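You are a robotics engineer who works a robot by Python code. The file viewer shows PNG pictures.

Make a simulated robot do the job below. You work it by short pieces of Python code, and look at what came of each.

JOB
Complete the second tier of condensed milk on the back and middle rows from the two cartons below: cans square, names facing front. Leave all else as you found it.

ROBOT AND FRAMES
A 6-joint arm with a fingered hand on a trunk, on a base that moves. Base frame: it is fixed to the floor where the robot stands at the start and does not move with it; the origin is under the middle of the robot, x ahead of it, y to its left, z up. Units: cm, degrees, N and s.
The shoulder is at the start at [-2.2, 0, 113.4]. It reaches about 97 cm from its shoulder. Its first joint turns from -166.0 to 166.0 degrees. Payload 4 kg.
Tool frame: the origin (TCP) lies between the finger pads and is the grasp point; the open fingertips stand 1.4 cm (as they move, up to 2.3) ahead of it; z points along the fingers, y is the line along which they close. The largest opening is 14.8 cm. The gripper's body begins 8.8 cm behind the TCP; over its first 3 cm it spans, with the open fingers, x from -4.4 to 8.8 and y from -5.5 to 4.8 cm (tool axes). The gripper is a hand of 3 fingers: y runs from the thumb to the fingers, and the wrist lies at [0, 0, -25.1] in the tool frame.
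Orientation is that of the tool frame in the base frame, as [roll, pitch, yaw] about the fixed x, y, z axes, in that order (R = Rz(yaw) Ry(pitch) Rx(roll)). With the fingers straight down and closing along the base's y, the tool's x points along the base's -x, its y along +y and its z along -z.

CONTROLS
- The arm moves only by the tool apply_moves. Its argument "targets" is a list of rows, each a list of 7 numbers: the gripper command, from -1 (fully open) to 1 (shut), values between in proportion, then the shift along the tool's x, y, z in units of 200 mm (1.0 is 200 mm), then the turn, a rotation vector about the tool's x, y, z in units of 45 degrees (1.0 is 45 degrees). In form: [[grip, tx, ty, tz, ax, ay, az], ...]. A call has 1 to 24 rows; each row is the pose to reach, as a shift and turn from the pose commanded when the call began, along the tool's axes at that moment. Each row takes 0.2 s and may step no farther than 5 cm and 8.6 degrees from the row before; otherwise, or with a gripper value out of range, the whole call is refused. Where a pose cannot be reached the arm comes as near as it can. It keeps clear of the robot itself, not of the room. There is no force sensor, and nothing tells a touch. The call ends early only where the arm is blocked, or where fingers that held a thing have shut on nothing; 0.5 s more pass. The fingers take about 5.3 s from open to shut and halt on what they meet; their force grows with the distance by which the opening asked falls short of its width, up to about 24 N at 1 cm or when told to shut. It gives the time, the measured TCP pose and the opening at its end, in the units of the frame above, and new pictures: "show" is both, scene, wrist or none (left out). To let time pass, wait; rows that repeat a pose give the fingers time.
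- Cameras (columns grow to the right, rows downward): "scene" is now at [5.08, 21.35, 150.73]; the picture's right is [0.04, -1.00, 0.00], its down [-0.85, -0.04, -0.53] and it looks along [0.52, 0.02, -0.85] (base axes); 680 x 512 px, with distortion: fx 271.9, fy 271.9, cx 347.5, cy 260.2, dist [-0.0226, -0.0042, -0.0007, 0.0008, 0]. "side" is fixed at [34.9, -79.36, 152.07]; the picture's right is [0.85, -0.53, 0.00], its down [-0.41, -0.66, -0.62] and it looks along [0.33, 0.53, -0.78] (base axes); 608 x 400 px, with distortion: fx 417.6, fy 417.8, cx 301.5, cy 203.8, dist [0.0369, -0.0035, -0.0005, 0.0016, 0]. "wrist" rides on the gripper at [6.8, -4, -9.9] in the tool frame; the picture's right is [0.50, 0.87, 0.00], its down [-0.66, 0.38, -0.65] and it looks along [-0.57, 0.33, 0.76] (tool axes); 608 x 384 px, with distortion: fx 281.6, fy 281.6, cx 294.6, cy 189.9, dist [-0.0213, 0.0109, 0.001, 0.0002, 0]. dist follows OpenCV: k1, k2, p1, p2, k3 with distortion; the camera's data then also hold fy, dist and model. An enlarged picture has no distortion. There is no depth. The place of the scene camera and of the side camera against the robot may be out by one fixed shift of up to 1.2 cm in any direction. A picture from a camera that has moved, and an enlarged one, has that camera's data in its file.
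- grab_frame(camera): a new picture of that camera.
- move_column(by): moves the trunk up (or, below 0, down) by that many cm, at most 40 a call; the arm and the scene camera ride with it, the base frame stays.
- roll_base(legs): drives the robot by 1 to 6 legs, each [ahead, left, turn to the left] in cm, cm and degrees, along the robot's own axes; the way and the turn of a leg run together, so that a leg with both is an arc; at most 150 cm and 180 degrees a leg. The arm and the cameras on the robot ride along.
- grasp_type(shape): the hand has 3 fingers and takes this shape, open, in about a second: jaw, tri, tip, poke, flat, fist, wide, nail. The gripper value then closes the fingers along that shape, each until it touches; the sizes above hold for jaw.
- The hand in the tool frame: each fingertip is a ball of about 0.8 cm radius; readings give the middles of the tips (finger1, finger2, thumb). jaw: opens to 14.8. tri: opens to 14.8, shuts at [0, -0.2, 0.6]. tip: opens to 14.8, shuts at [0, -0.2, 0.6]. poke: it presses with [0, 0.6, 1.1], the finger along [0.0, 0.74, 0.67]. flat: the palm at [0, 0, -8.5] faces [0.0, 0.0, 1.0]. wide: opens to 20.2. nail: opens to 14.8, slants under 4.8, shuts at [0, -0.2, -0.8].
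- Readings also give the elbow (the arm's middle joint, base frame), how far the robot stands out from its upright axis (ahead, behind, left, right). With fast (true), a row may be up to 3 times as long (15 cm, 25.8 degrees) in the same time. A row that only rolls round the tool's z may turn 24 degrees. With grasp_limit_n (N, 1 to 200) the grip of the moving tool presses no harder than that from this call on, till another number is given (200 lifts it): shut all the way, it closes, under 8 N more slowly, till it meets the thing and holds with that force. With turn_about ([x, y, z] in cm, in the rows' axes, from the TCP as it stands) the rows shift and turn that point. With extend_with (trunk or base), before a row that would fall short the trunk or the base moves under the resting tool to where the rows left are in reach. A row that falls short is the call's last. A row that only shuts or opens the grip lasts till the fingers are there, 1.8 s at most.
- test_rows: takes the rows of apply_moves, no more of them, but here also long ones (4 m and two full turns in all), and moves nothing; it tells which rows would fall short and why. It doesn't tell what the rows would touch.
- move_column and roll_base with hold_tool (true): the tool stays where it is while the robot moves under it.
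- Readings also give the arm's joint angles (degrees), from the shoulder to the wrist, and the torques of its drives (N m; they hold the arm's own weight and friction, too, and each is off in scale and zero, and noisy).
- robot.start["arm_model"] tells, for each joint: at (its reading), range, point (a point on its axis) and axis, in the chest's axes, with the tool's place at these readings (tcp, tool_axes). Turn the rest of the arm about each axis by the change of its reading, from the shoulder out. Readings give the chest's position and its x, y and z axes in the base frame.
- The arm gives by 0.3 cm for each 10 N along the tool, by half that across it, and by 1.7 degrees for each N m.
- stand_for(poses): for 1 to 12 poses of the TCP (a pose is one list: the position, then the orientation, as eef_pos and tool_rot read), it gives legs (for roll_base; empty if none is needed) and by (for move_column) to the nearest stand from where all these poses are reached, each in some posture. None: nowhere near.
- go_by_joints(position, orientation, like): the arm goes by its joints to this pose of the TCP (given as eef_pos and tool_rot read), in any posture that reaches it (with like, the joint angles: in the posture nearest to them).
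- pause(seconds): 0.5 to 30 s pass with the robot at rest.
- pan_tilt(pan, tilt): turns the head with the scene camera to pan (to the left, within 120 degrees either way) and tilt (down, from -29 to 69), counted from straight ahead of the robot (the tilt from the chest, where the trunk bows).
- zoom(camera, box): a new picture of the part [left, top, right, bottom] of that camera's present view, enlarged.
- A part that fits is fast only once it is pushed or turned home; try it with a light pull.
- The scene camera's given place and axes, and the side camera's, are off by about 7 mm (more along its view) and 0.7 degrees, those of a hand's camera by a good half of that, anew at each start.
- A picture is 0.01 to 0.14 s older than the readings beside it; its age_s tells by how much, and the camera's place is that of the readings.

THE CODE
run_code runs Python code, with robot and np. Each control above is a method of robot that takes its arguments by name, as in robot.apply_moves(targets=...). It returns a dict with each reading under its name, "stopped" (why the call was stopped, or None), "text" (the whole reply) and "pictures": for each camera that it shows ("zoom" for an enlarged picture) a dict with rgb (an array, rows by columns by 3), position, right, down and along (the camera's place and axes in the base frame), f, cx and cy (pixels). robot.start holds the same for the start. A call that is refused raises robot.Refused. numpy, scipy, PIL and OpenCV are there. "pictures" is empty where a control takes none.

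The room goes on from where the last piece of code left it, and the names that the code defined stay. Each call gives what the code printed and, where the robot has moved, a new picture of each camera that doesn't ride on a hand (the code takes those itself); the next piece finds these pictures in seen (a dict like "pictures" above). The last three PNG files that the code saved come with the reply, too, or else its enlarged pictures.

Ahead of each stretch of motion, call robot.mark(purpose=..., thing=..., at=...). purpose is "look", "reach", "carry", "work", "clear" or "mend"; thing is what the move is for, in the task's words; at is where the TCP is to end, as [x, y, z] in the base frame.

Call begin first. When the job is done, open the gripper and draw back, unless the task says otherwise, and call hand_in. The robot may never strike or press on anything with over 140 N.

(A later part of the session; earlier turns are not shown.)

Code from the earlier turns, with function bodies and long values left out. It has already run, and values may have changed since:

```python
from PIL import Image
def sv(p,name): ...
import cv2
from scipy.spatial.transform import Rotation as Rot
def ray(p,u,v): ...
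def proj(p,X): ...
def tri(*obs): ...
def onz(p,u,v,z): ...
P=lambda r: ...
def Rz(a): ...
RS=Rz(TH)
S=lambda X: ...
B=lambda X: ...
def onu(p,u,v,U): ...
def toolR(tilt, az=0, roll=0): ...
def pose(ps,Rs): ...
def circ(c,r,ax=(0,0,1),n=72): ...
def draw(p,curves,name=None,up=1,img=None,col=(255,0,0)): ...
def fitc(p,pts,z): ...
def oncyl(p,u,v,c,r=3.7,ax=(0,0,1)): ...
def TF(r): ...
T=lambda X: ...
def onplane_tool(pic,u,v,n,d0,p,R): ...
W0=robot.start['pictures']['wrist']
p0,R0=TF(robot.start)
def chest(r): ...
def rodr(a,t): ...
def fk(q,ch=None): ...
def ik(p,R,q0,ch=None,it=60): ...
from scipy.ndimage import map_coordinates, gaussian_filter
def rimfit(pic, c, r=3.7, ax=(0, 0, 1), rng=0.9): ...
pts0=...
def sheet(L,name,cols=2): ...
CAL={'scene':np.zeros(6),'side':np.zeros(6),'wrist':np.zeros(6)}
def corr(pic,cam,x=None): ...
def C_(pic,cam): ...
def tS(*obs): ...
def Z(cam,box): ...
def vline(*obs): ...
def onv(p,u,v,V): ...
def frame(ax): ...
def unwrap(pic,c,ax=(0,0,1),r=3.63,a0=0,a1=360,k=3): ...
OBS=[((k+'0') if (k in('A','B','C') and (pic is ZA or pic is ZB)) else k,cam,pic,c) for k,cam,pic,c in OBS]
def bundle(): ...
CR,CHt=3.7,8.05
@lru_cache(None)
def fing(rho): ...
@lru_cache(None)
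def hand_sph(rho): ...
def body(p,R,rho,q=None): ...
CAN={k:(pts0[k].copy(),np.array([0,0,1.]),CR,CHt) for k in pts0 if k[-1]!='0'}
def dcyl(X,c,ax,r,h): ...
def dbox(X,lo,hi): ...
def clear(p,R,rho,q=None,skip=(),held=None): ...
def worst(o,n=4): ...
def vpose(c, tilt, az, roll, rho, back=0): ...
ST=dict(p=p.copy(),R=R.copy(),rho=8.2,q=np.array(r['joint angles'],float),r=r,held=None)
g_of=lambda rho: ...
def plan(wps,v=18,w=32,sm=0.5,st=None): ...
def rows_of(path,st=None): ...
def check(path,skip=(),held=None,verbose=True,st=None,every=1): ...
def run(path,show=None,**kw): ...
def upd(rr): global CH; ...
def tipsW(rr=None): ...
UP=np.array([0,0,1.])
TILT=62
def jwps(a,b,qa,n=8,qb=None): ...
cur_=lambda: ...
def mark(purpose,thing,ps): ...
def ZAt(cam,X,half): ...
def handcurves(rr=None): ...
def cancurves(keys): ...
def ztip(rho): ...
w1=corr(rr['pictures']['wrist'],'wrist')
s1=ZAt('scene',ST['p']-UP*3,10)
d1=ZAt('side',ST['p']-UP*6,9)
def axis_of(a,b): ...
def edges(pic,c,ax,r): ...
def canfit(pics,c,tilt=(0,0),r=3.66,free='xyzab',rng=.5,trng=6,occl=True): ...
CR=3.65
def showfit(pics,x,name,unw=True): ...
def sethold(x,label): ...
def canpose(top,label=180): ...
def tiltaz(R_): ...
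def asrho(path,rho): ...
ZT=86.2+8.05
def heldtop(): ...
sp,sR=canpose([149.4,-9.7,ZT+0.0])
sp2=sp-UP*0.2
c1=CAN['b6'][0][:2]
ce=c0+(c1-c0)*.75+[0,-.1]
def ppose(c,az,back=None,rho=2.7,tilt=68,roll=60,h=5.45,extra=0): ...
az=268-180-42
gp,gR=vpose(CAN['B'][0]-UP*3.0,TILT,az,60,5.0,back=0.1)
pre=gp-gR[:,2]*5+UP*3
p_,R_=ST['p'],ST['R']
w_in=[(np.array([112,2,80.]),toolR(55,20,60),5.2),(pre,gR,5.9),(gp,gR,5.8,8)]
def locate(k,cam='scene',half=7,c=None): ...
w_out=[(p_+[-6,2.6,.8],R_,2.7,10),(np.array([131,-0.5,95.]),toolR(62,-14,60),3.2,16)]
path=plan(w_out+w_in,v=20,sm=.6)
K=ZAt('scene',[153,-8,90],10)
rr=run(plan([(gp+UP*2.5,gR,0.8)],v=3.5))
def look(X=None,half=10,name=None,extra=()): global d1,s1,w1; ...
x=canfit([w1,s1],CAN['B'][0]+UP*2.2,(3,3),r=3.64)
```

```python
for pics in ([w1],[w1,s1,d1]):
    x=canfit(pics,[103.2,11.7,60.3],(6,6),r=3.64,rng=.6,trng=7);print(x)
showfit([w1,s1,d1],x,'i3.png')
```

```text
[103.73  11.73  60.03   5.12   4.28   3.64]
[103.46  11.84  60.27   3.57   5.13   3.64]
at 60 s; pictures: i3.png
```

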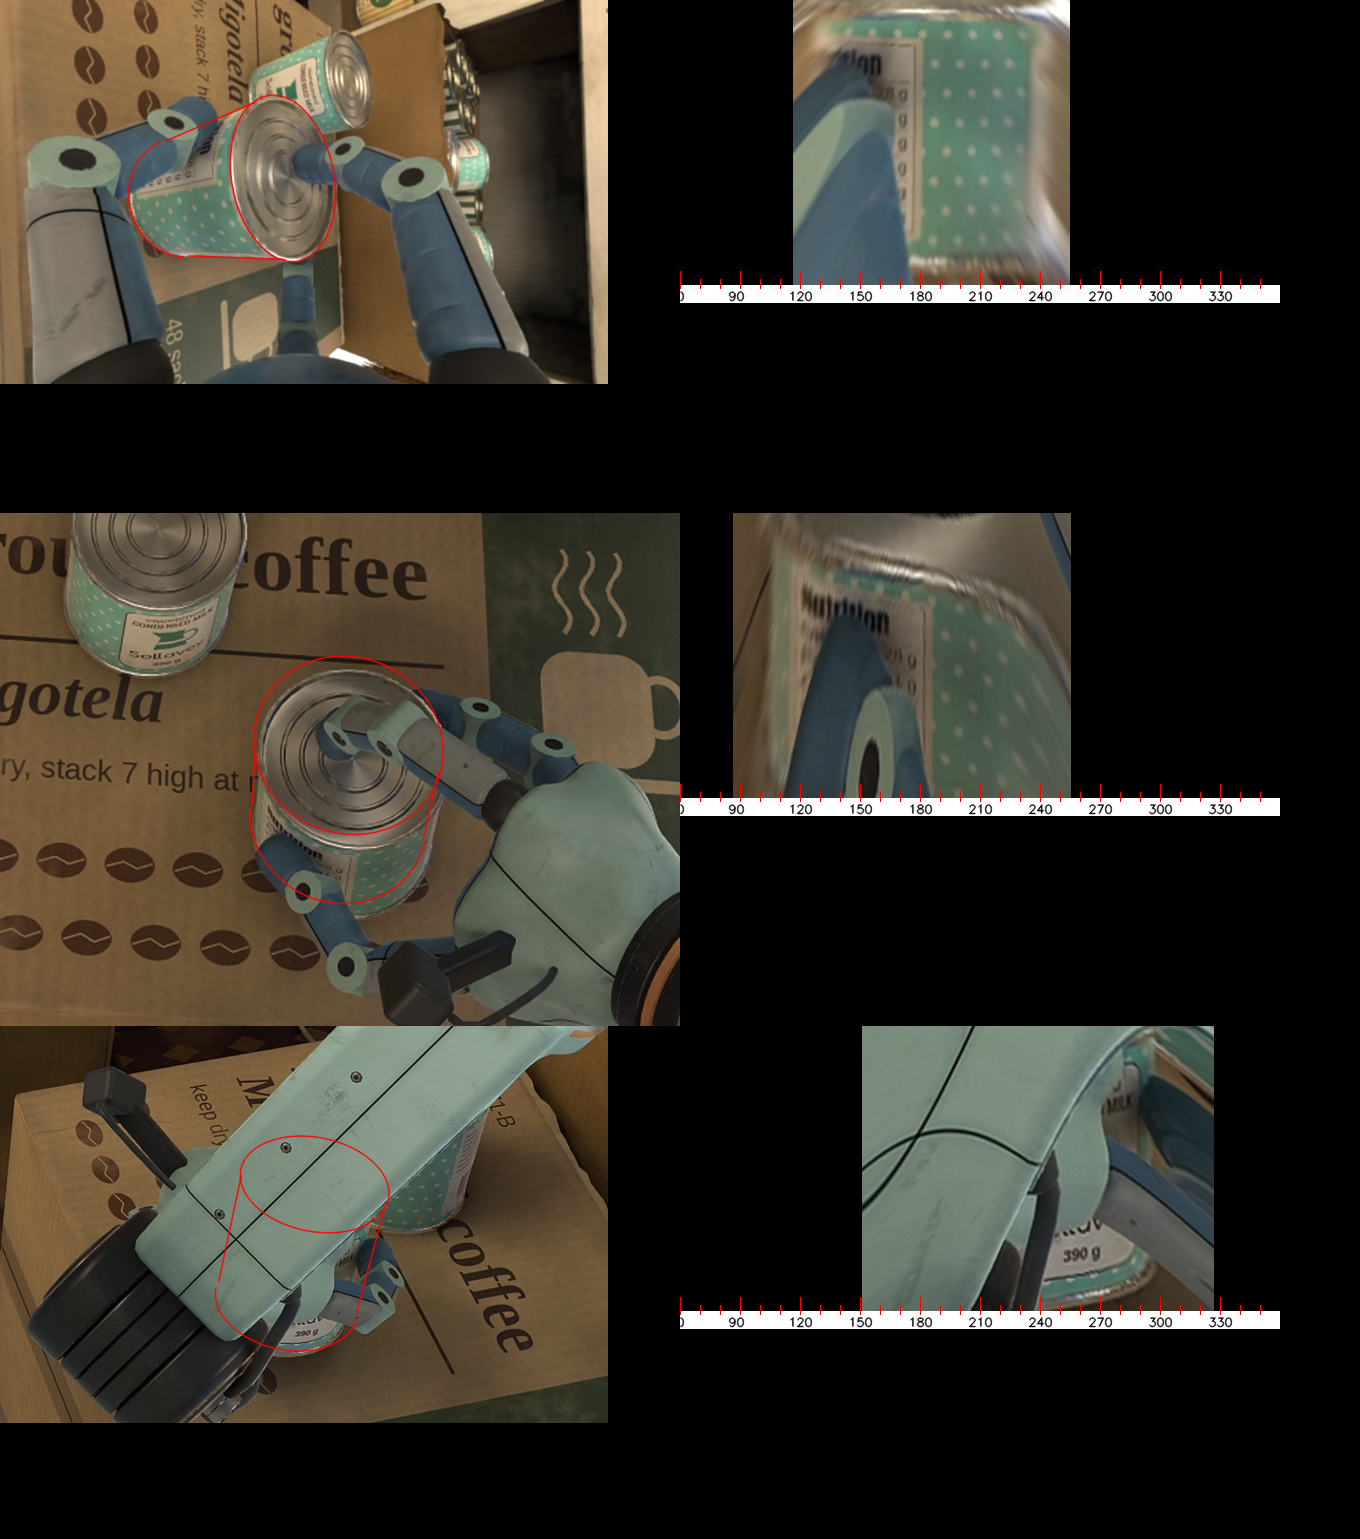

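```python
import glob,json
fs=sorted(glob.glob('*wrist*.png')+glob.glob('*/*wrist*.png'));print(fs)
for f in fs[-2:]:print(Image.open(f).info)
```

```text
['pics/000_wrist.png', 'pics/035_wrist.png', 'pics/041_wrist.png', 'pics/045_wrist.png', 'pics/051_wrist.png', 'pics/052_wrist.png', 'pics/059_wrist.png', 'pics/066_wrist.png', 'pics/075_wrist.png', 'pics/082_wrist.png', 'pics/089_wrist.png', 'pics/097_wrist.png', 'pics/104_wrist.png', 'pics/120_wrist.png', 'pics/129_wrist.png']
{}
{}
at 60 s; pictures: none, as the robot has not moved
```

```python
print(glob.glob('pics/129*'))
def mount(raw,p,R):
    M=R.T@RS.T@np.c_[raw['right'],raw['down'],raw['along']];return (S(raw['position'])-p)@R,M
raw1=[o[2] for o in OBS if o[1]=='wrist'][0];rawn=robot.grab_frame(camera='wrist')['pictures']['wrist']
g0,gR0=vpose(np.array([111.92,2.26,58.12])-UP*2.2,62,26,60,5.2);pre0=np.array([108.54,.61,62.87])
for raw,pp,RR in [(W0,p0,R0),(raw1,pre0,gR0),(rawn,ST['p'],ST['R']),(rawn,*TF(ST['r']))]:
    t,M=mount(raw,pp,RR);print(t,np.degrees(Rot.from_matrix(M).as_rotvec()))
MT=np.array([6.84,-3.95,-9.92]);MM=Rot.from_matrix(np.array([mount(W0,p0,R0)[1],mount(raw1,pre0,gR0)[1],mount(rawn,ST['p'],ST['R'])[1]])).mean().as_matrix()
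def wpic(rgb,p,R):
    o={k:v for k,v in W0.items()};M=RS@R@MM;o.update(rgb=rgb,position=B(p+R@MT),right=M[:,0],down=M[:,1],along=M[:,2]);return o
ld=lambda n:np.array(Image.open('pics/%03d_wrist.png'%n).convert('RGB'))
c_=lambda k:CAN[k][0]
WD=[(wpic(ld(35),pre0,gR0),[pts0['C'],c_('B'),c_('E')]),(wpic(ld(75),*canpose([143.5,-5.2,ZT+1.6])),[c_(k) for k in('m4','m5','t5','b6','f4')]),
 (wpic(ld(89),sp2,sR),[c_(k) for k in('m5','t5','f5','b6')]),(wpic(ld(97),*ppose(ce,-17)[:2]),[c_(k) for k in('m5','t5','f5','m6')]),
 (wpic(ld(104),*ppose(c1+[0,-.1],-16)[:2]),[c_(k) for k in('m5','t5','m6')]+[np.array([155.2,-11.0,94.27])]),(wpic(ld(120),gp,gR),[c_('A'),c_('B')]),(wpic(ld(129),ST['p'],ST['R']),[c_('A')])]
GG=[np.stack([gaussian_filter(w['rgb'][...,k].astype(float),1.0) for k in range(3)],-1).astype(np.float32) for w,_ in WD]
def wcost(x):
    s=0
    for (w,cs),g in zip(WD,GG):
        pc=corr(w,'wrist',x[:6])
        for c in cs:
            q=proj(pc,B(circ(c-UP*.05,3.66,n=90)));tn=np.gradient(q,axis=0);nn=np.c_[tn[:,1],-tn[:,0]];nn/=np.linalg.norm(nn,axis=1)[:,None]
            ok=(q[:,0]>3)&(q[:,0]<604)&(q[:,1]>3)&(q[:,1]<380)
            M=np.stack([q+1.5*nn,q-1.5*nn]).astype(np.float32);v=cv2.remap(g,M[...,0],M[...,1],cv2.INTER_LINEAR);s+=((((v[0]-v[1])**2).sum(1)**.25)*ok).sum()
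    return -s
from scipy.optimize import differential_evolution
s=differential_evolution(wcost,[(-.7,.7)]*3+[(-1.2,1.2)]*3,seed=1,popsize=12,maxiter=50,tol=1e-3,polish=False);print(s.x,s.fun,wcost(CAL['wrist']))
WX=s.x
sheet([draw(corr(w,'wrist',WX),[circ(c-UP*.05,3.66) for c in cs]) for w,cs in WD[:6]],'j1.png')
```

```text
['pics/129_wrist.png', 'pics/129_wrist.json']
[  6.78  -3.88 -10.01] [-37.06 -21.32  57.34]
[ 6.87 -4.28 -9.92] [-37.04 -21.2   57.32]
[ 6.93 -3.99 -9.79] [-37.04 -21.17  57.36]
[ 6.94 -3.77 -9.73] [-36.95 -21.34  57.36]
[-0.5   0.58 -0.56  0.61  0.26 -0.64] -7482.00048828125 -5659.6855
at 60 s; pictures: j1.png
```

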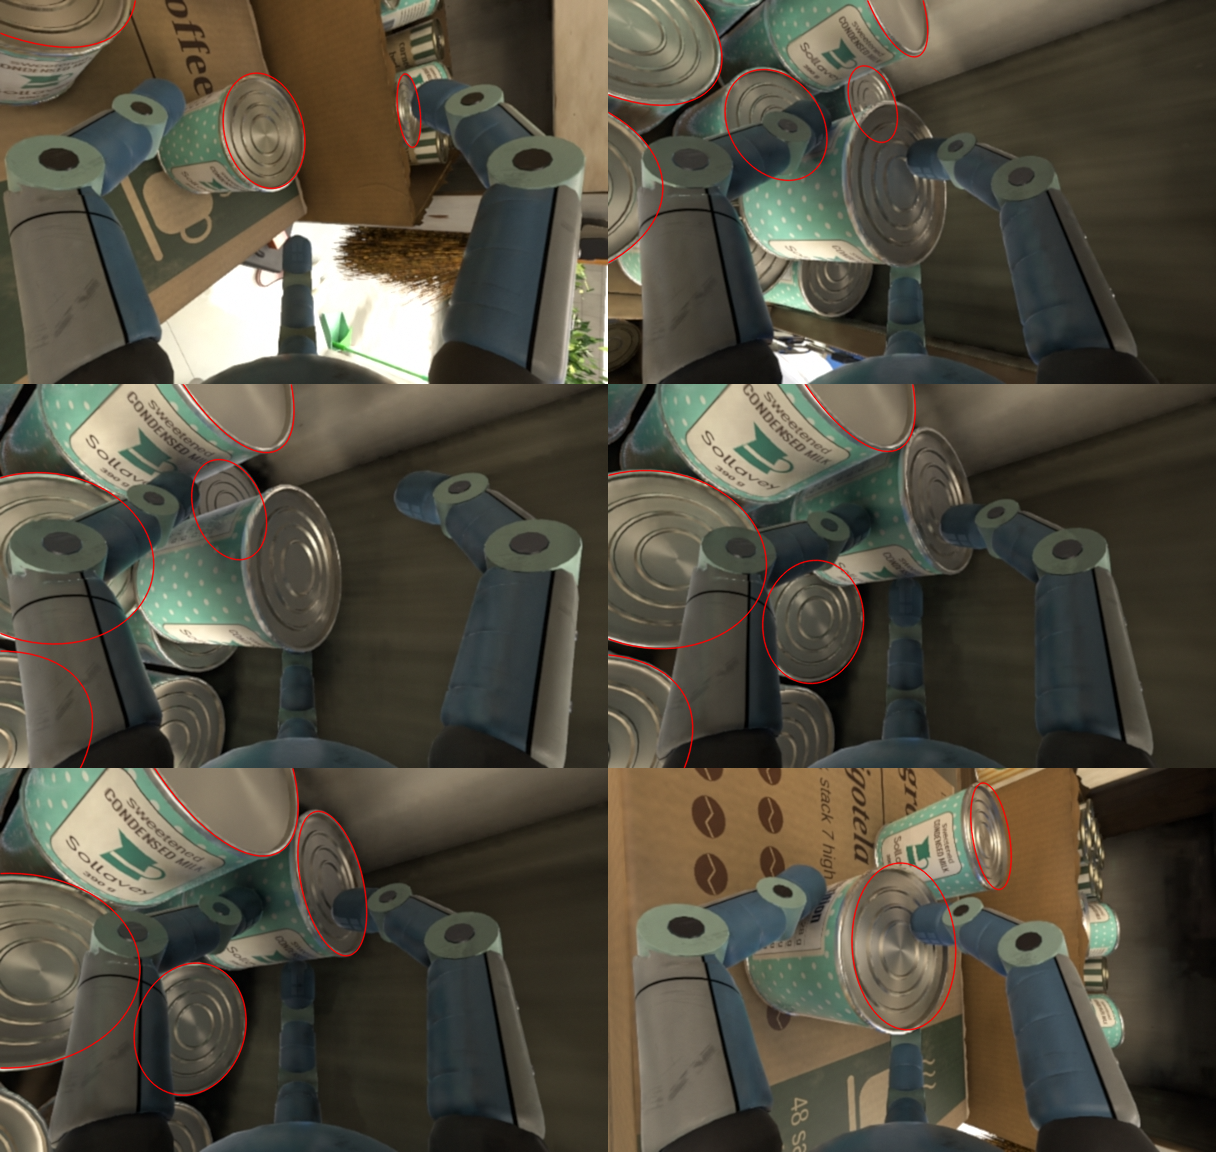

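```python
TT=[(robot.start['fingertips'][2],(103,79)),(robot.start['fingertips'][0],(485,79)),(robot.start['fingertips'][1],(296,268)),([5.4,3.1,.55],(440,106)),([0,-6.2,.55],(157,106)),([-5.37,3.05,.6],(297,250))]
Wt=wpic(None,np.zeros(3),np.eye(3))
UC=circ([0,0,0],1,n=90)
def wcost2(x):
    s=0
    for (w,cs),g in zip(WD,GG):
        pc=corr(w,'wrist',x[:6]);off=x[6:9] if cs[0][2]>70 else x[9:12]
        q=proj(pc,B(np.vstack([c+off-UP*.05+UC*x[12] for c in cs]))).reshape(len(cs),-1,2);tn=np.gradient(q,axis=1).reshape(-1,2);q=q.reshape(-1,2)
        nn=np.c_[tn[:,1],-tn[:,0]];nn/=np.linalg.norm(nn,axis=1)[:,None]
        ok=(q[:,0]>3)&(q[:,0]<604)&(q[:,1]>3)&(q[:,1]<380)
        M=np.stack([q+1.5*nn,q-1.5*nn]).astype(np.float32);v=cv2.remap(g,M[...,0],M[...,1],cv2.INTER_LINEAR);s+=((((v[0]-v[1])**2).sum(1)**.25)*ok).sum()
    e=proj(corr(Wt,'wrist',x[:6]),B(np.array([t[0] for t in TT])))-np.array([t[1] for t in TT])
    return -s+2*(e**2).sum()
for seed in (1,2):
    s=differential_evolution(wcost2,[(-.6,.6)]*3+[(-1,1)]*3+[(-.7,.7)]*6+[(3.5,3.7)],seed=seed,popsize=8,maxiter=120,tol=1e-3,polish=False,recombination=.9);print(s.x,s.fun)
WX=s.x
sheet([draw(corr(w,'wrist',WX[:6]),[circ(c-UP*.05+(WX[6:9] if c[2]>70 else WX[9:12]),WX[12]) for c in cs]) for w,cs in WD[:6]],'j1.png')
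```

```text
[-0.02  0.01  0.1  -0.46 -0.26 -0.64  0.59 -0.53 -0.04  0.66  0.   -0.64  3.65] -7805.493194370853
[-0.08 -0.06  0.11 -0.71 -0.09 -0.53  0.63 -0.55 -0.1   0.57  0.08 -0.58  3.66] -7840.00132469431
at 60 s; pictures: j1.png
```

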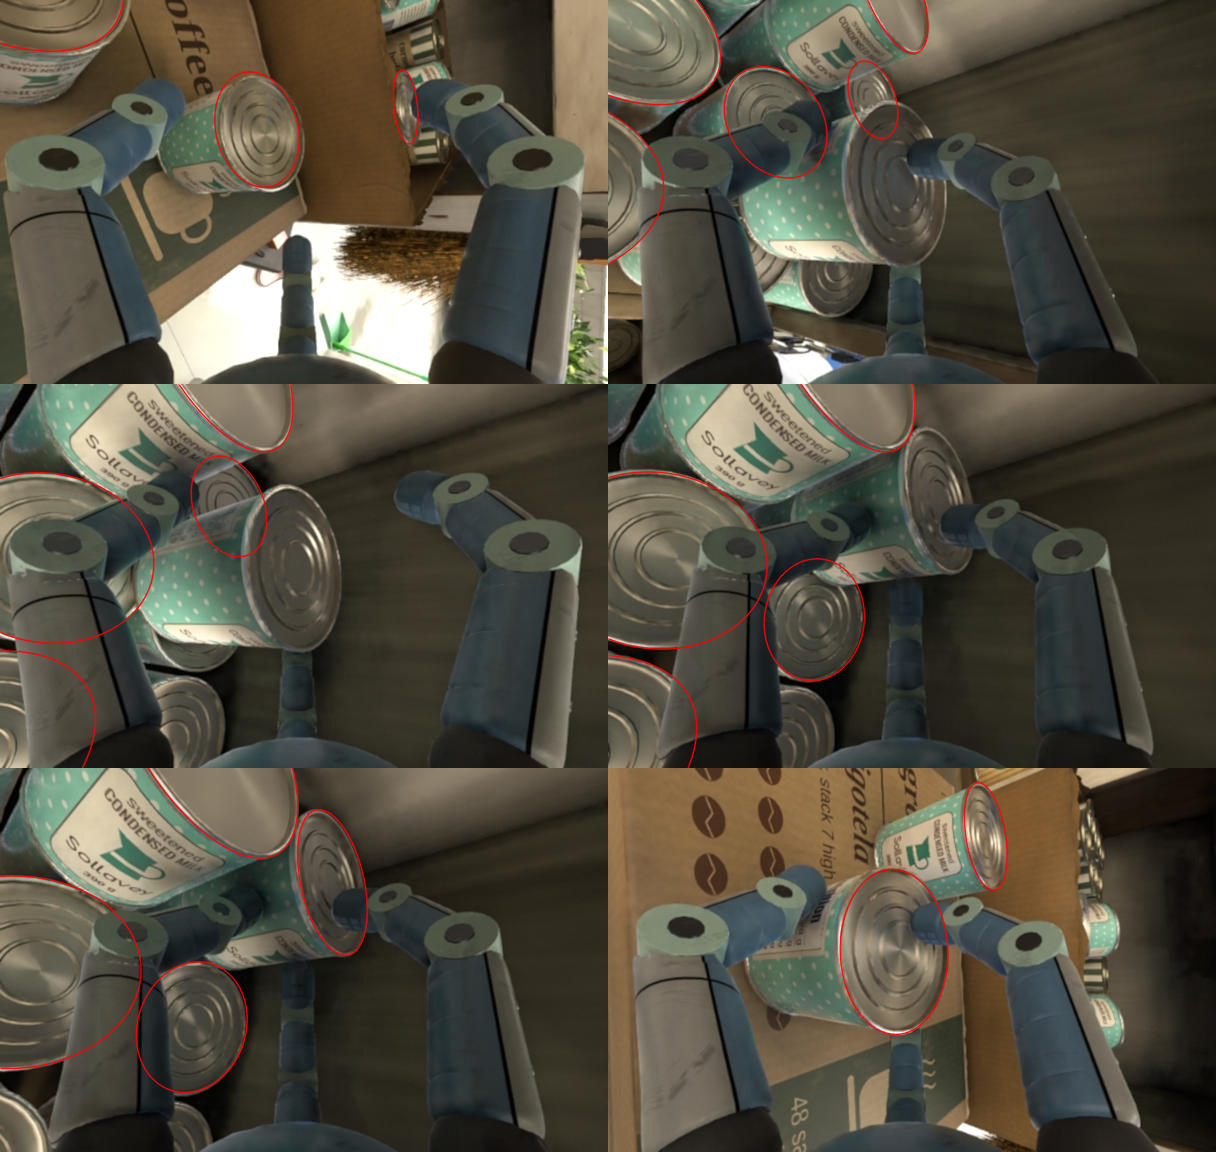

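```python
def wcost3(x):
    e=proj(corr(Wt,'wrist',x[:6]),B(np.array([t[0] for t in TT])))-np.array([t[1] for t in TT])
    e2=np.r_[(e[0,0]+e[1,0])/2,(e[3,0]+e[4,0])/2,e[2,0],e[5,0],e[:,1].mean()]
    return wcost2(x)-2*(e**2).sum()+3*(e2**2).sum()+30*((x[6:12]/.2)**2).sum()
for seed in (1,2):
    s=differential_evolution(wcost3,[(-.6,.6)]*2+[(-1,.2)]+[(-1,1)]*3+[(-.6,.6)]*6+[(3.58,3.7)],seed=seed,popsize=8,maxiter=120,tol=1e-3,polish=False,recombination=.9);print(s.x,s.fun)
WX=s.x;CAL['wrist']=WX[:6].copy()
def look(X=None,half=10,name=None,extra=()):
    global w1,s1,d1
    X=ST['p']-UP*3 if X is None else X
    w1=corr(wpic(robot.grab_frame(camera='wrist')['pictures']['wrist']['rgb'],ST['p'],ST['R']),'wrist');s1=ZAt('scene',X,half);d1=ZAt('side',X,half)
    if name:
        cur=[t[None] for t in tipsW()]+list(extra);sheet([draw(w1,cur),draw(s1,cur),draw(d1,cur)],name)
look()
for pics in ([w1],[w1,s1,d1]):
    x=canfit(pics,[103.2,11.7,60.3],(4,4),r=3.65,rng=.6,trng=7);print(x)
showfit([w1,s1],x,'i3.png')
```

```text
[-0.1   0.11 -0.62 -0.66 -0.08 -0.73  0.18 -0.05  0.29 -0.14 -0.04 -0.1   3.66] -7872.230652876392
[-0.14  0.09 -0.65 -0.87  0.05 -0.63  0.17 -0.08  0.28 -0.06 -0.08 -0.11  3.65] -7909.306009511421
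[102.9   11.47  60.47   5.05   5.26   3.65]
[102.86  11.67  60.43   2.79   5.12   3.65]
at 60 s; pictures: i3.png
```

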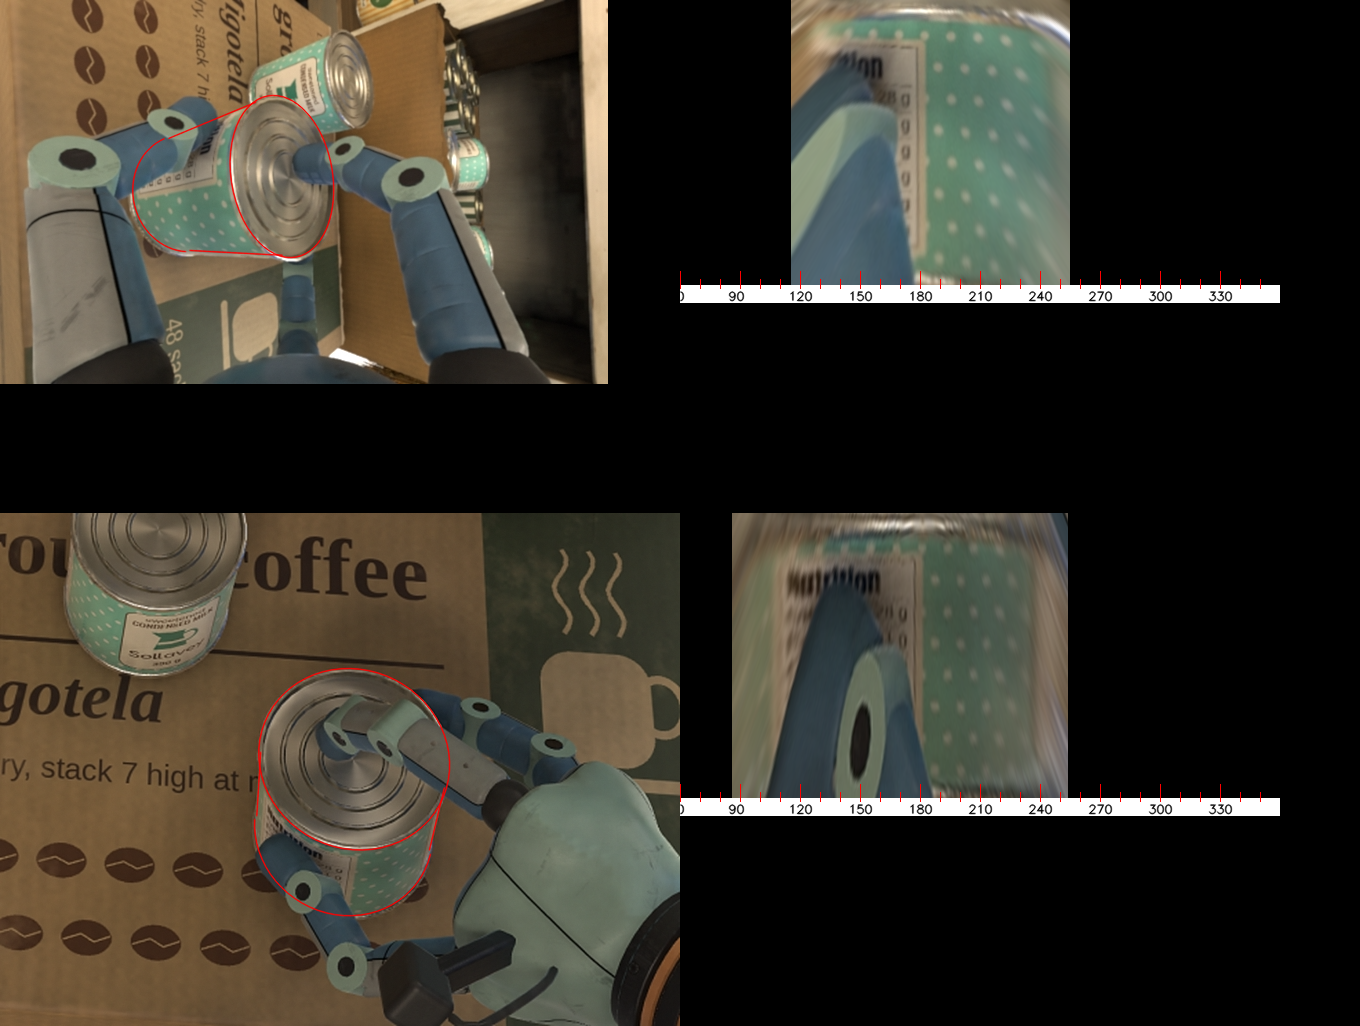

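```python
x=np.array([102.88,11.55,60.45,4.3,5.2,3.65]);sethold(x,269);del CAN['B']
OFF=np.array([.15,-.08,0]);ZT=94.3
tg=np.r_[CAN['m6'][0][:2],ZT]+OFF
sp,sR=canpose(tg);print(tiltaz(sR))
wps=[(ST['p']+UP*7,ST['R'],.8),(*canpose([116,4,86],215),.8),(*canpose([130,1,ZT+2.8],183),.8),(*canpose([140,-4.2,ZT+1.6]),.8,12),(*canpose(tg+[-1.2,1,1.0]),.8,8)]
path=plan(wps,v=18,w=34,sm=.6);check(asrho(path,5.0),held=ST['held'],every=4)
print(worst(clear(sp,sR,5.55)))
```

```text
held (array([ 0.05, -0.17, -0.49]), array([ 0.81,  0.46, -0.36]), array([-0.57,  0.46, -0.69]))
(np.float64(68.71355875553161), np.float64(-42.57253152059542))
0 [103.3  11.8  60.9] 5.0 [ 19.  91. 111. -56. -79.  34.]  [(2.59, 'carton', 'held'), (5.75, 'A', 'held')]
4 [105.7  10.3  70.6] 5.0 [ 17.  78. 128. -47. -86.  36.]  [(6.7, 'A', 'held'), (12.35, 'carton', 'held')]
8 [112.1   6.4  79.8] 5.0 [  5.  64. 138. -13. -95.  53.]  [(13.38, 'ofront', 'held'), (14.62, 'A', 'held')]
12 [120.    2.9  88.7] 5.0 [ -8.  47. 134.  24. -76.  63.]  [(11.29, 'board', 'held'), (13.29, 'f4', 'held')]
16 [130.4   0.2  96.2] 5.0 [-12.  41. 111.  60. -57.  39.]  [(4.01, 'f4', 'held'), (4.01, 'f5', 'held')]
20 [138.7  -3.9  96. ] 5.0 [ -7.  48.  91.  67. -51.  27.]  [(1.86, 'f5', 'held'), (1.99, 'f4', 'held')]
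24 [144.   -8.1  95.4] 5.0 [ -3.  54.  77.  69. -45.  19.]  [(1.2, 'rpost', 'f1l1'), (1.31, 'm5', 'held')]
28 [146.8 -10.7  95.2] 5.0 [ -0.  58.  69.  72. -42.  13.]  [(1.05, 'm5', 'held'), (1.05, 'm6', 'held')]
rows 29 maxdq 10 q [ -0.  58.  69.  72. -42.  13.] [(0.85, 'rpost', 'f1l1@25'), (1.05, 'm5', 'held@28'), (1.05, 'm6', 'held@28'), (1.23, 'f5', 'held@25'), (1.25, 'f6', 'held@28'), (1.41, 't6', 'held@28')]
[(0.17, 'rwall', 'f1l2'), (0.84, 't5', 'f2l2'), (0.85, 't6', 'f2l2'), (2.4, 'rpost', 'f1l0')]
at 60 s; pictures: none, as the robot has not moved
```

```python
wps[3]=(*canpose([140.5,-4.0,ZT+1.6]),.8,12)
path=plan(wps,v=18,w=34,sm=.6);check(asrho(path,5.0),held=ST['held'],verbose=False)
mark('carry','condensed milk can to the middle row, right end',sp)
rr=run(path);print(rr['joint torques'])
look(ST['p']+[0,0,-3],half=9,name='k1.png',extra=cancurves(['t5','t6','m5','m6'])+[circ(heldtop(),3.65)])
x=canfit([w1],heldtop(),r=3.65);print(x,heldtop())
print(S(onz(s1,*rimfit(s1,heldtop(),rng=.5)[0],heldtop()[2])))
```

```text
rows 29 maxdq 10 q [ -0.  58.  69.  72. -42.  13.] [(0.97, 'rpost', 'f1l1@25'), (1.05, 'm5', 'held@28'), (1.05, 'm6', 'held@28'), (1.23, 'f5', 'held@25'), (1.25, 'f6', 'held@28'), (1.41, 't6', 'held@28')]
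at [146.7  -10.64  95.25] err [-0.13  0.1   0.09] [ 0.01 -0.27  0.08] w 6.18 rho [0.65 4.78 4.92] z [0.3  0.54 0.49] q [ -0.1  58.   69.3  71.  -42.2  14.2] chest [ 63.53   4.48 113.77]
[1.57, -28.4, -0.49, -8.25, -0.84, -1.15, -0.08]
[146.69  -9.98  95.46   2.2    0.63   3.65] [146.59 -10.3   95.3 ]
[145.9  -10.43  95.3 ]
at 66 s; pictures: scene, side, k1.png
```

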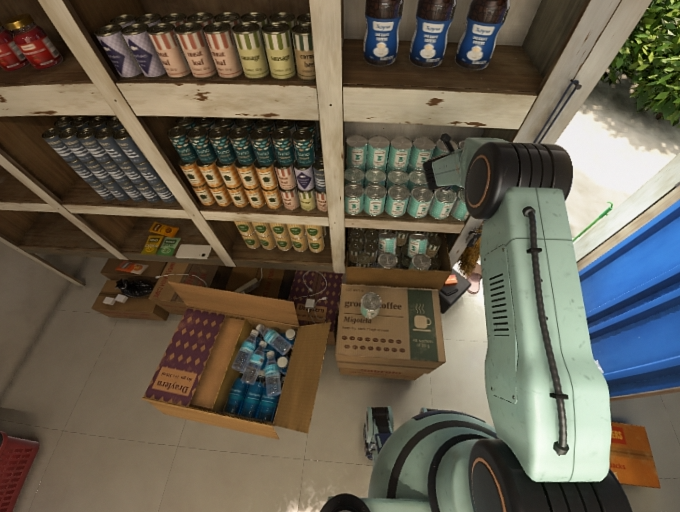

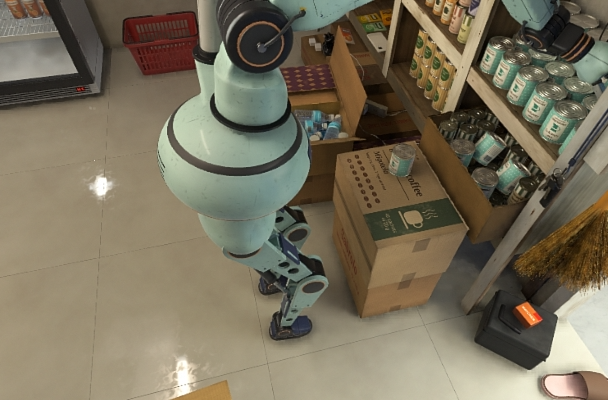

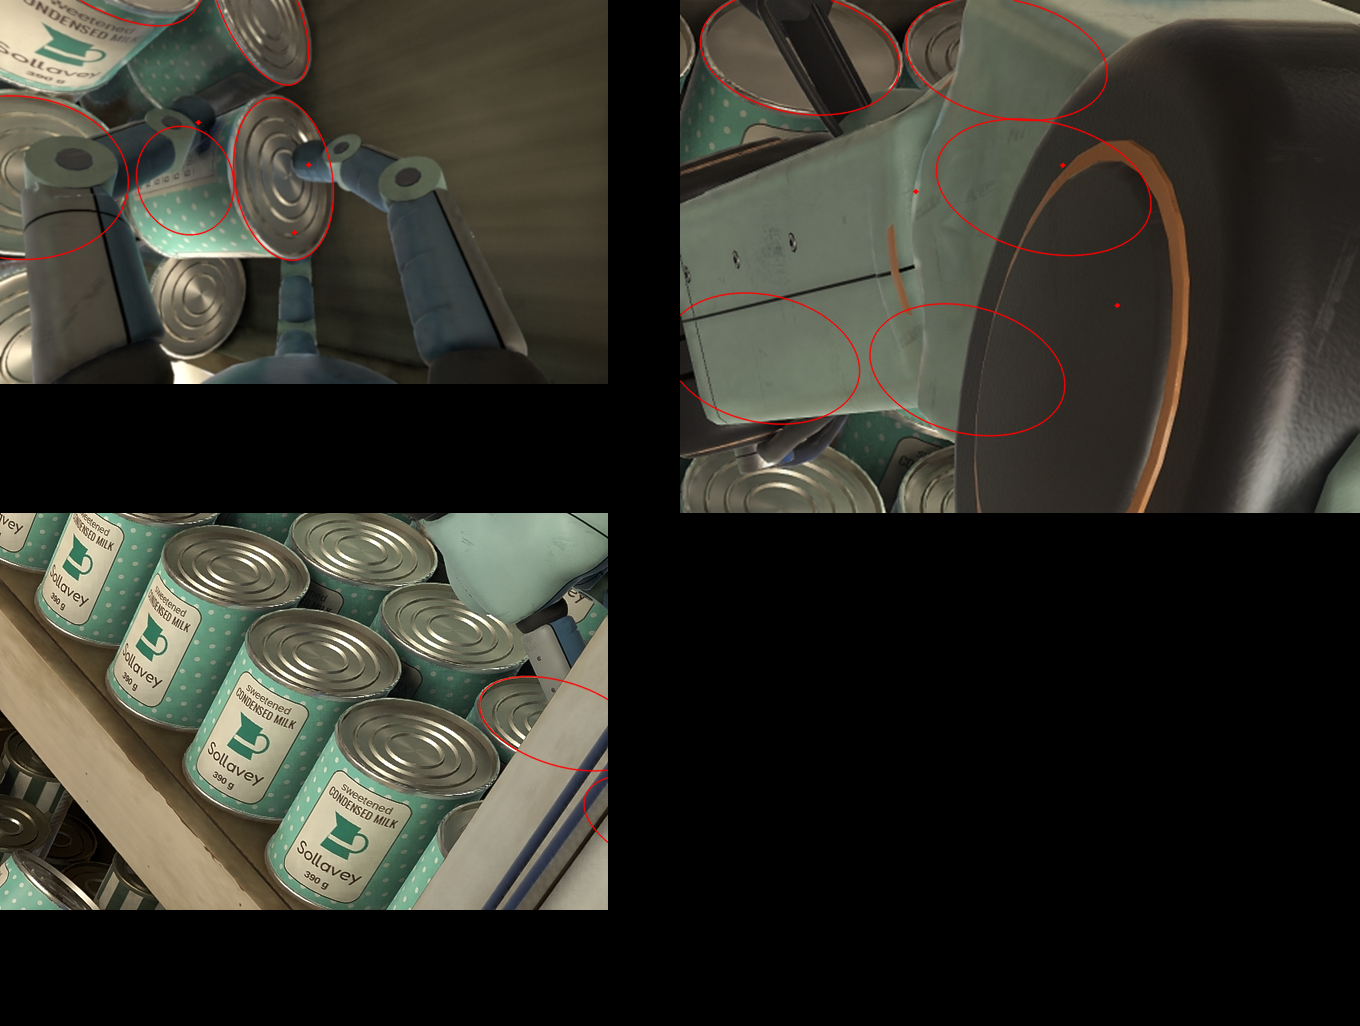

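```python
def setdown(tg,label=180,opn=5.5,dz=.2):
    sp,sR=canpose(tg,label)
    rr=run(plan([(sp+UP*.7,sR,.8,5),(sp-UP*dz,sR,.8,2)],sm=.4));print('torques',rr['joint torques'])
    return sp,sR
def release(opn=5.5):
    rr=run([(ST['p'],ST['R'],opn)]*2);print('torques',rr['joint torques'])
tg=np.r_[CAN['m6'][0][:2],ZT]+[.08,-.15,0]
sp,sR=setdown(tg)
mark('clear','condensed milk can on the middle row',ST['p']);release()
look(half=9);x=canfit([w1],tg,r=3.65,free='xyz');print(x,tg)
sheet([draw(w1,cancurves(['t5','t6','m5'])+edges(w1,x[:3],UP,3.65)),unwrap(w1,x[:3],r=3.58,a0=30,k=2)],'k2.png')
```

```text
at [147.75 -11.64  94.32] err [-0.21  0.17  0.36] [-0.05 -0.49  0.02] w 6.2 rho [0.68 4.78 4.92] z [0.27 0.54 0.49] q [  0.9  60.9  64.9  71.4 -41.1  12.8] chest [ 63.45   4.51 113.77]
torques [1.88, -22.56, -0.44, -4.06, 0.0, 0.09, -0.07]
at [147.87 -11.52  94.12] err [-0.09  0.29  0.16] [ 0.1  -0.14 -0.05] w 9.69 rho [5.48 5.85 5.46] z [0.46 0.66 0.66] q [  0.8  61.   64.7  71.9 -41.   12.5] chest [ 63.5    4.55 113.77]
torques [4.75, -24.35, -0.38, -5.67, -0.03, -1.18, -0.18]
[147.74 -11.27  94.69   0.     0.     3.65] [147.72 -11.37  94.3 ]
at 70 s; pictures: scene, side, k2.png
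```

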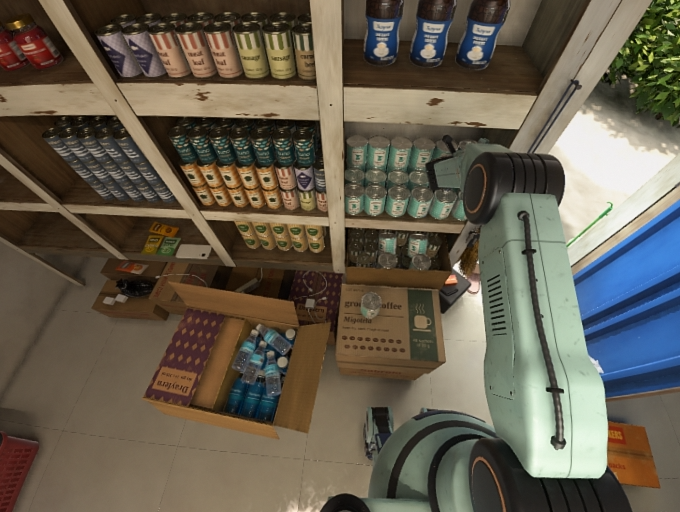

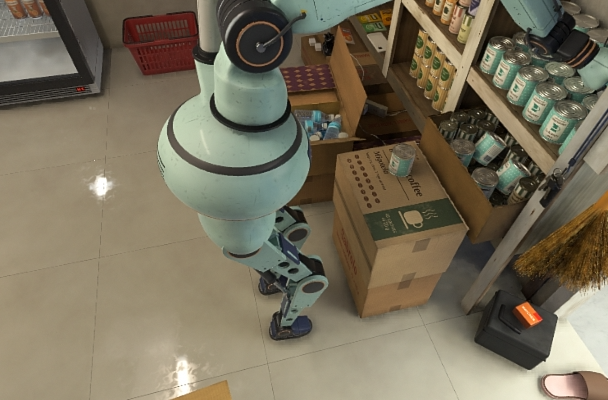

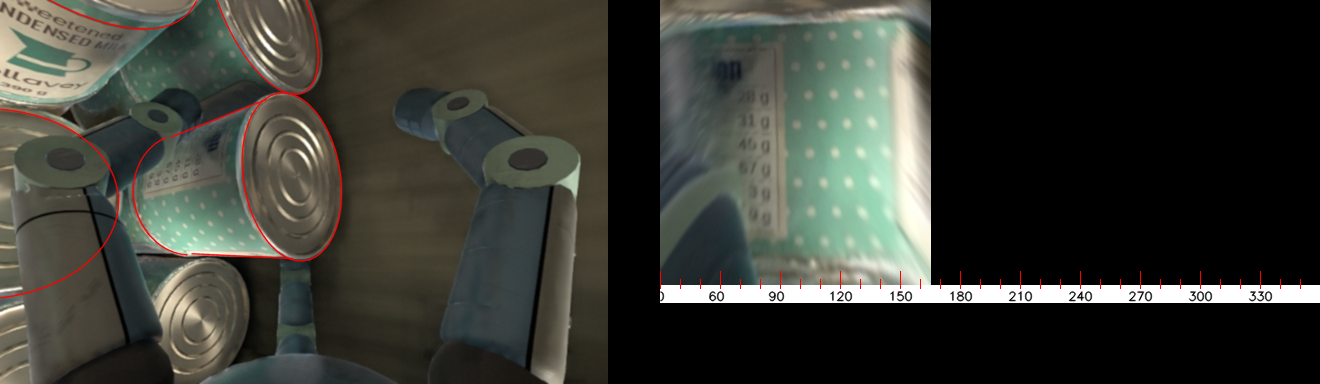

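```python
CAN['u6']=(np.array([147.62,-11.2,94.27]),UP,CR,CHt);ZT=94.55
def backoff(d,up=0):
    z=ST['R'][:,2].copy();z[2]=0;z/=np.linalg.norm(z);return ST['p']-z*d+UP*up
az=194-180-42
gp,gR=vpose(CAN['A'][0]-UP*3.1,TILT,az,60,5.0,back=0.1)
pre=gp-gR[:,2]*5+UP*3
w_out=[(backoff(5,.8)+[0,.2,0],ST['R'],5.5,7),(np.array([139,-1.5,96.]),ST['R'],5.6,14),(np.array([129,6,95.]),toolR(64,-38,60),5.8,18)]
w_in=[(np.array([112,18,78.]),toolR(58,-28,60),5.9),(pre,gR,5.9),(gp,gR,5.8,8)]
path=plan(w_out+w_in,v=20,sm=.6);check(path,every=3);
```

```text
0 [147.8 -11.6  94. ] 5.5 [  1.  61.  65.  72. -41.  12.]  [(0.12, 'u6', 'f2l2'), (0.28, 'rwall', 'f1l2')]
3 [145.6  -9.5  94.5] 5.5 [ -1.  57.  72.  70. -44.  17.]  [(0.78, 'rpost', 'f1l1'), (1.13, 'u6', 'f2l2')]
6 [141.6  -4.8  95.4] 5.55 [ -6.  52.  83.  69. -49.  22.]  [(2.89, 'rpost', 'f1l2'), (5.35, 'cord', 'f1l2')]
9 [134.9   1.6  95.6] 5.68 [-13.  45.  98.  69. -53.  29.]  [(5.77, 'f4', 'f2l2'), (6.07, 'f3', 'f2l2')]
12 [126.8   7.5  92.6] 5.81 [-20.  42. 112.  67. -56.  39.]  [(7.45, 'f3', 'f2l2'), (9.54, 'f4', 'f2l2')]
15 [119.4  12.7  85.4] 5.86 [-28.  49. 120.  64. -61.  53.]  [(12.83, 'board', 'f2l2'), (14.14, 'f3', 'f0l2')]
18 [112.8  17.6  77.6] 5.89 [-37.  60. 120.  64. -65.  64.]  [(15.34, 'ofront', 'f2l2'), (15.67, 'A', 'f2l2')]
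21 [110.2  20.1  66.9] 5.9 [-42.  78. 106.  67. -69.  68.]  [(5.45, 'A', 'f2l2'), (11.81, 'ofront', 'f2l2')]
24 [111.2  20.   60.6] 5.86 [-40.  89.  94.  66. -69.  66.]  [(1.32, 'A', 'f1l2'), (6.9, 'carton', 'f1l2')]
27 [113.2  18.9  57.9] 5.8 [-37.  93.  88.  64. -68.  64.]  [(0.59, 'A', 'f1l2'), (4.18, 'carton', 'f1l2')]
28 [113.4  18.9  57.7] 5.8 [-37.  93.  87.  64. -68.  64.]  [(0.58, 'A', 'f1l2'), (3.97, 'carton', 'f1l2')]
rows 29 maxdq 6 q [-37.  93.  87.  64. -68.  64.] [(0.12, 'u6', 'f2l2@0'), (0.28, 'rwall', 'f1l2@0'), (0.58, 'A', 'f1l2@28'), (0.78, 'rpost', 'f1l1@3'), (1.03, 't5', 'f2l2@0'), (1.09, 't6', 'f2l2@0')]
at 70 s; pictures: none, as the robot has not moved
```

```python
mark('clear','condensed milk can on the middle row',path[9][0]);run(path[:10])
mark('reach','third condensed milk can on the closed carton',gp);rr=run(path[10:]+[(gp,gR,.8)]*2)
print(tipsW(),np.linalg.norm(tipsW()[1]-tipsW()[2]),rr['joint torques'])
look(name='l1.png',extra=cancurves('A'))
K=ZAt('scene',[149,-8,90],10);draw(K,[circ(CAN['m6'][0],3.7),circ(CAN['m6'][0]+UP*8.07,3.7)]+cancurves(['m5']),'l2.png');
```

```text
at [134.79   1.68  95.66] err [-0.13  0.12  0.07] [-0.14 -0.08 -0.22] w 9.61 rho [5.75 5.68 5.58] z [0.59 0.6  0.48] q [-12.9  44.9  98.3  69.6 -53.9  29.1] chest [ 63.5    4.48 113.76]
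at [113.22  18.83  57.8 ] err [-0.14 -0.03  0.14] [-0.05 -0.48 -0.01] w 6.39 rho [1.41 4.62 4.94] z [0.39 0.46 0.56] q [-37.1  93.1  87.3  63.7 -68.9  64.2] chest [ 63.49   4.49 113.77]
[[114.1   18.36  58.87]
 [110.77  15.53  55.62]
 [114.65  22.91  55.35]] 8.339424440571428 [-0.17, -18.49, -0.41, -0.29, 0.01, -0.15, -0.1]
at 80 s; pictures: scene, side, l1.png, l2.png
```

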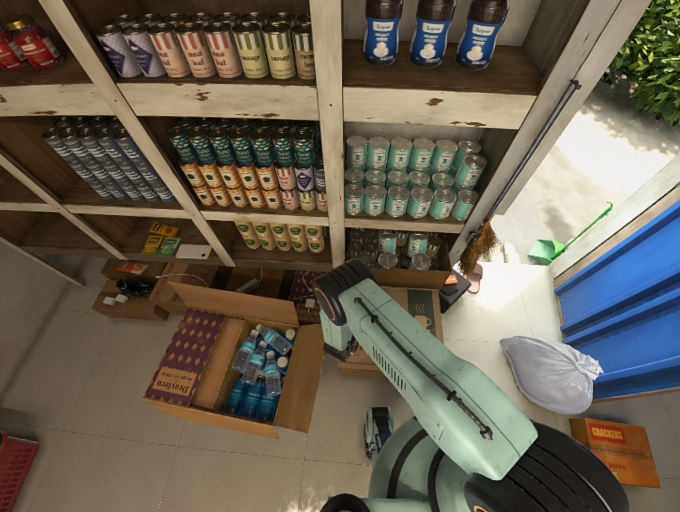

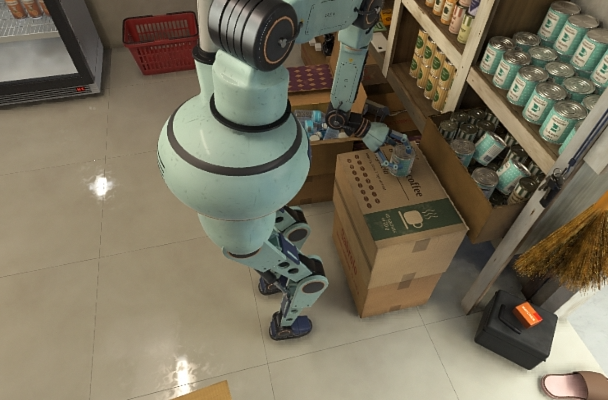

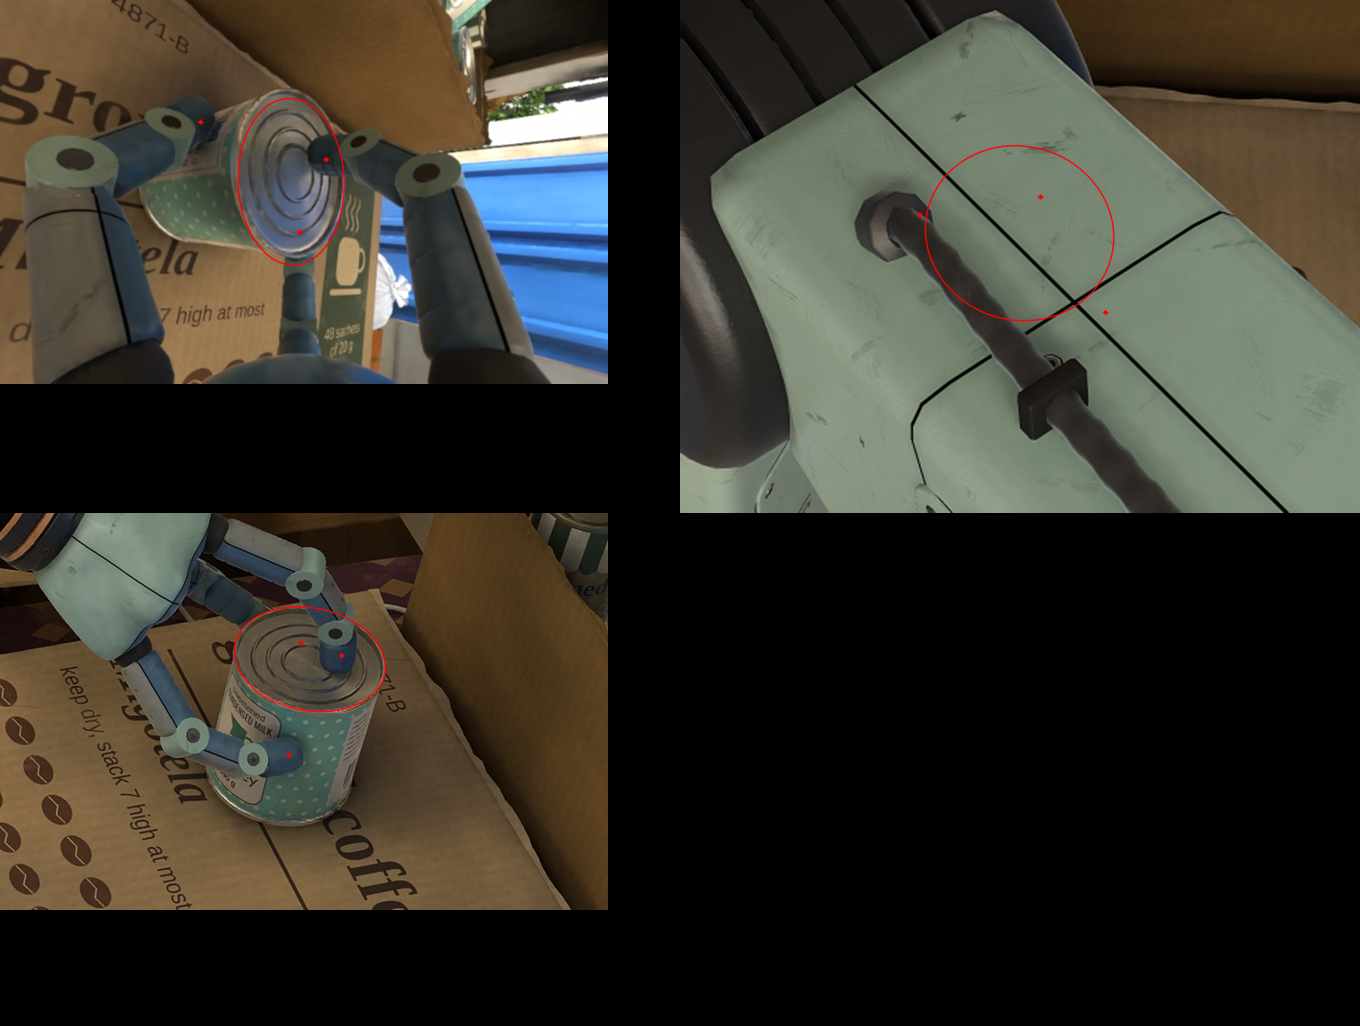

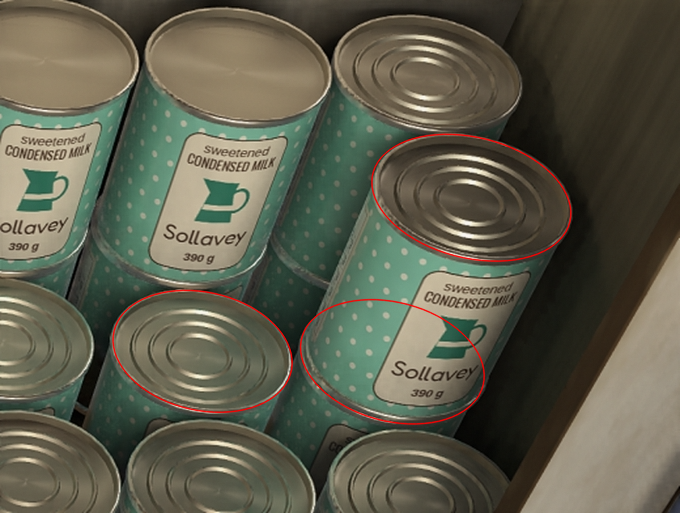

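```python
mark('carry','condensed milk can to the middle row, fifth place',CAN['m5'][0]+UP*8)
rr=run(plan([(gp+UP*3,gR,0.8)],v=4));print(rr['joint torques'],np.linalg.norm(tipsW()[1]-tipsW()[2]))
look()
for pics in ([w1],[w1,d1]):
    x=canfit(pics,CAN['A'][0]+[.2,0,2.7],(5,-3),r=3.65,rng=.5,trng=6);print(x)
showfit([w1,d1],x,'l3.png')
```

```text
at [113.35  18.8   60.72] err [-0.01 -0.05  0.06] [-0.03 -0.04  0.12] w 6.35 rho [1.12 4.47 4.94] z [0.4  0.55 0.56] q [-37.2  88.3  93.2  63.5 -69.   65.1] chest [ 63.53   4.5  113.77]
[-0.56, -21.61, -0.55, -0.75, 0.19, -1.77, -0.11] 8.190158728620586
[113.53  19.1   60.93   7.03  -5.2    3.65]
[113.21  19.14  60.97   5.29  -0.69   3.65]
at 82 s; pictures: scene, side, l3.png
```

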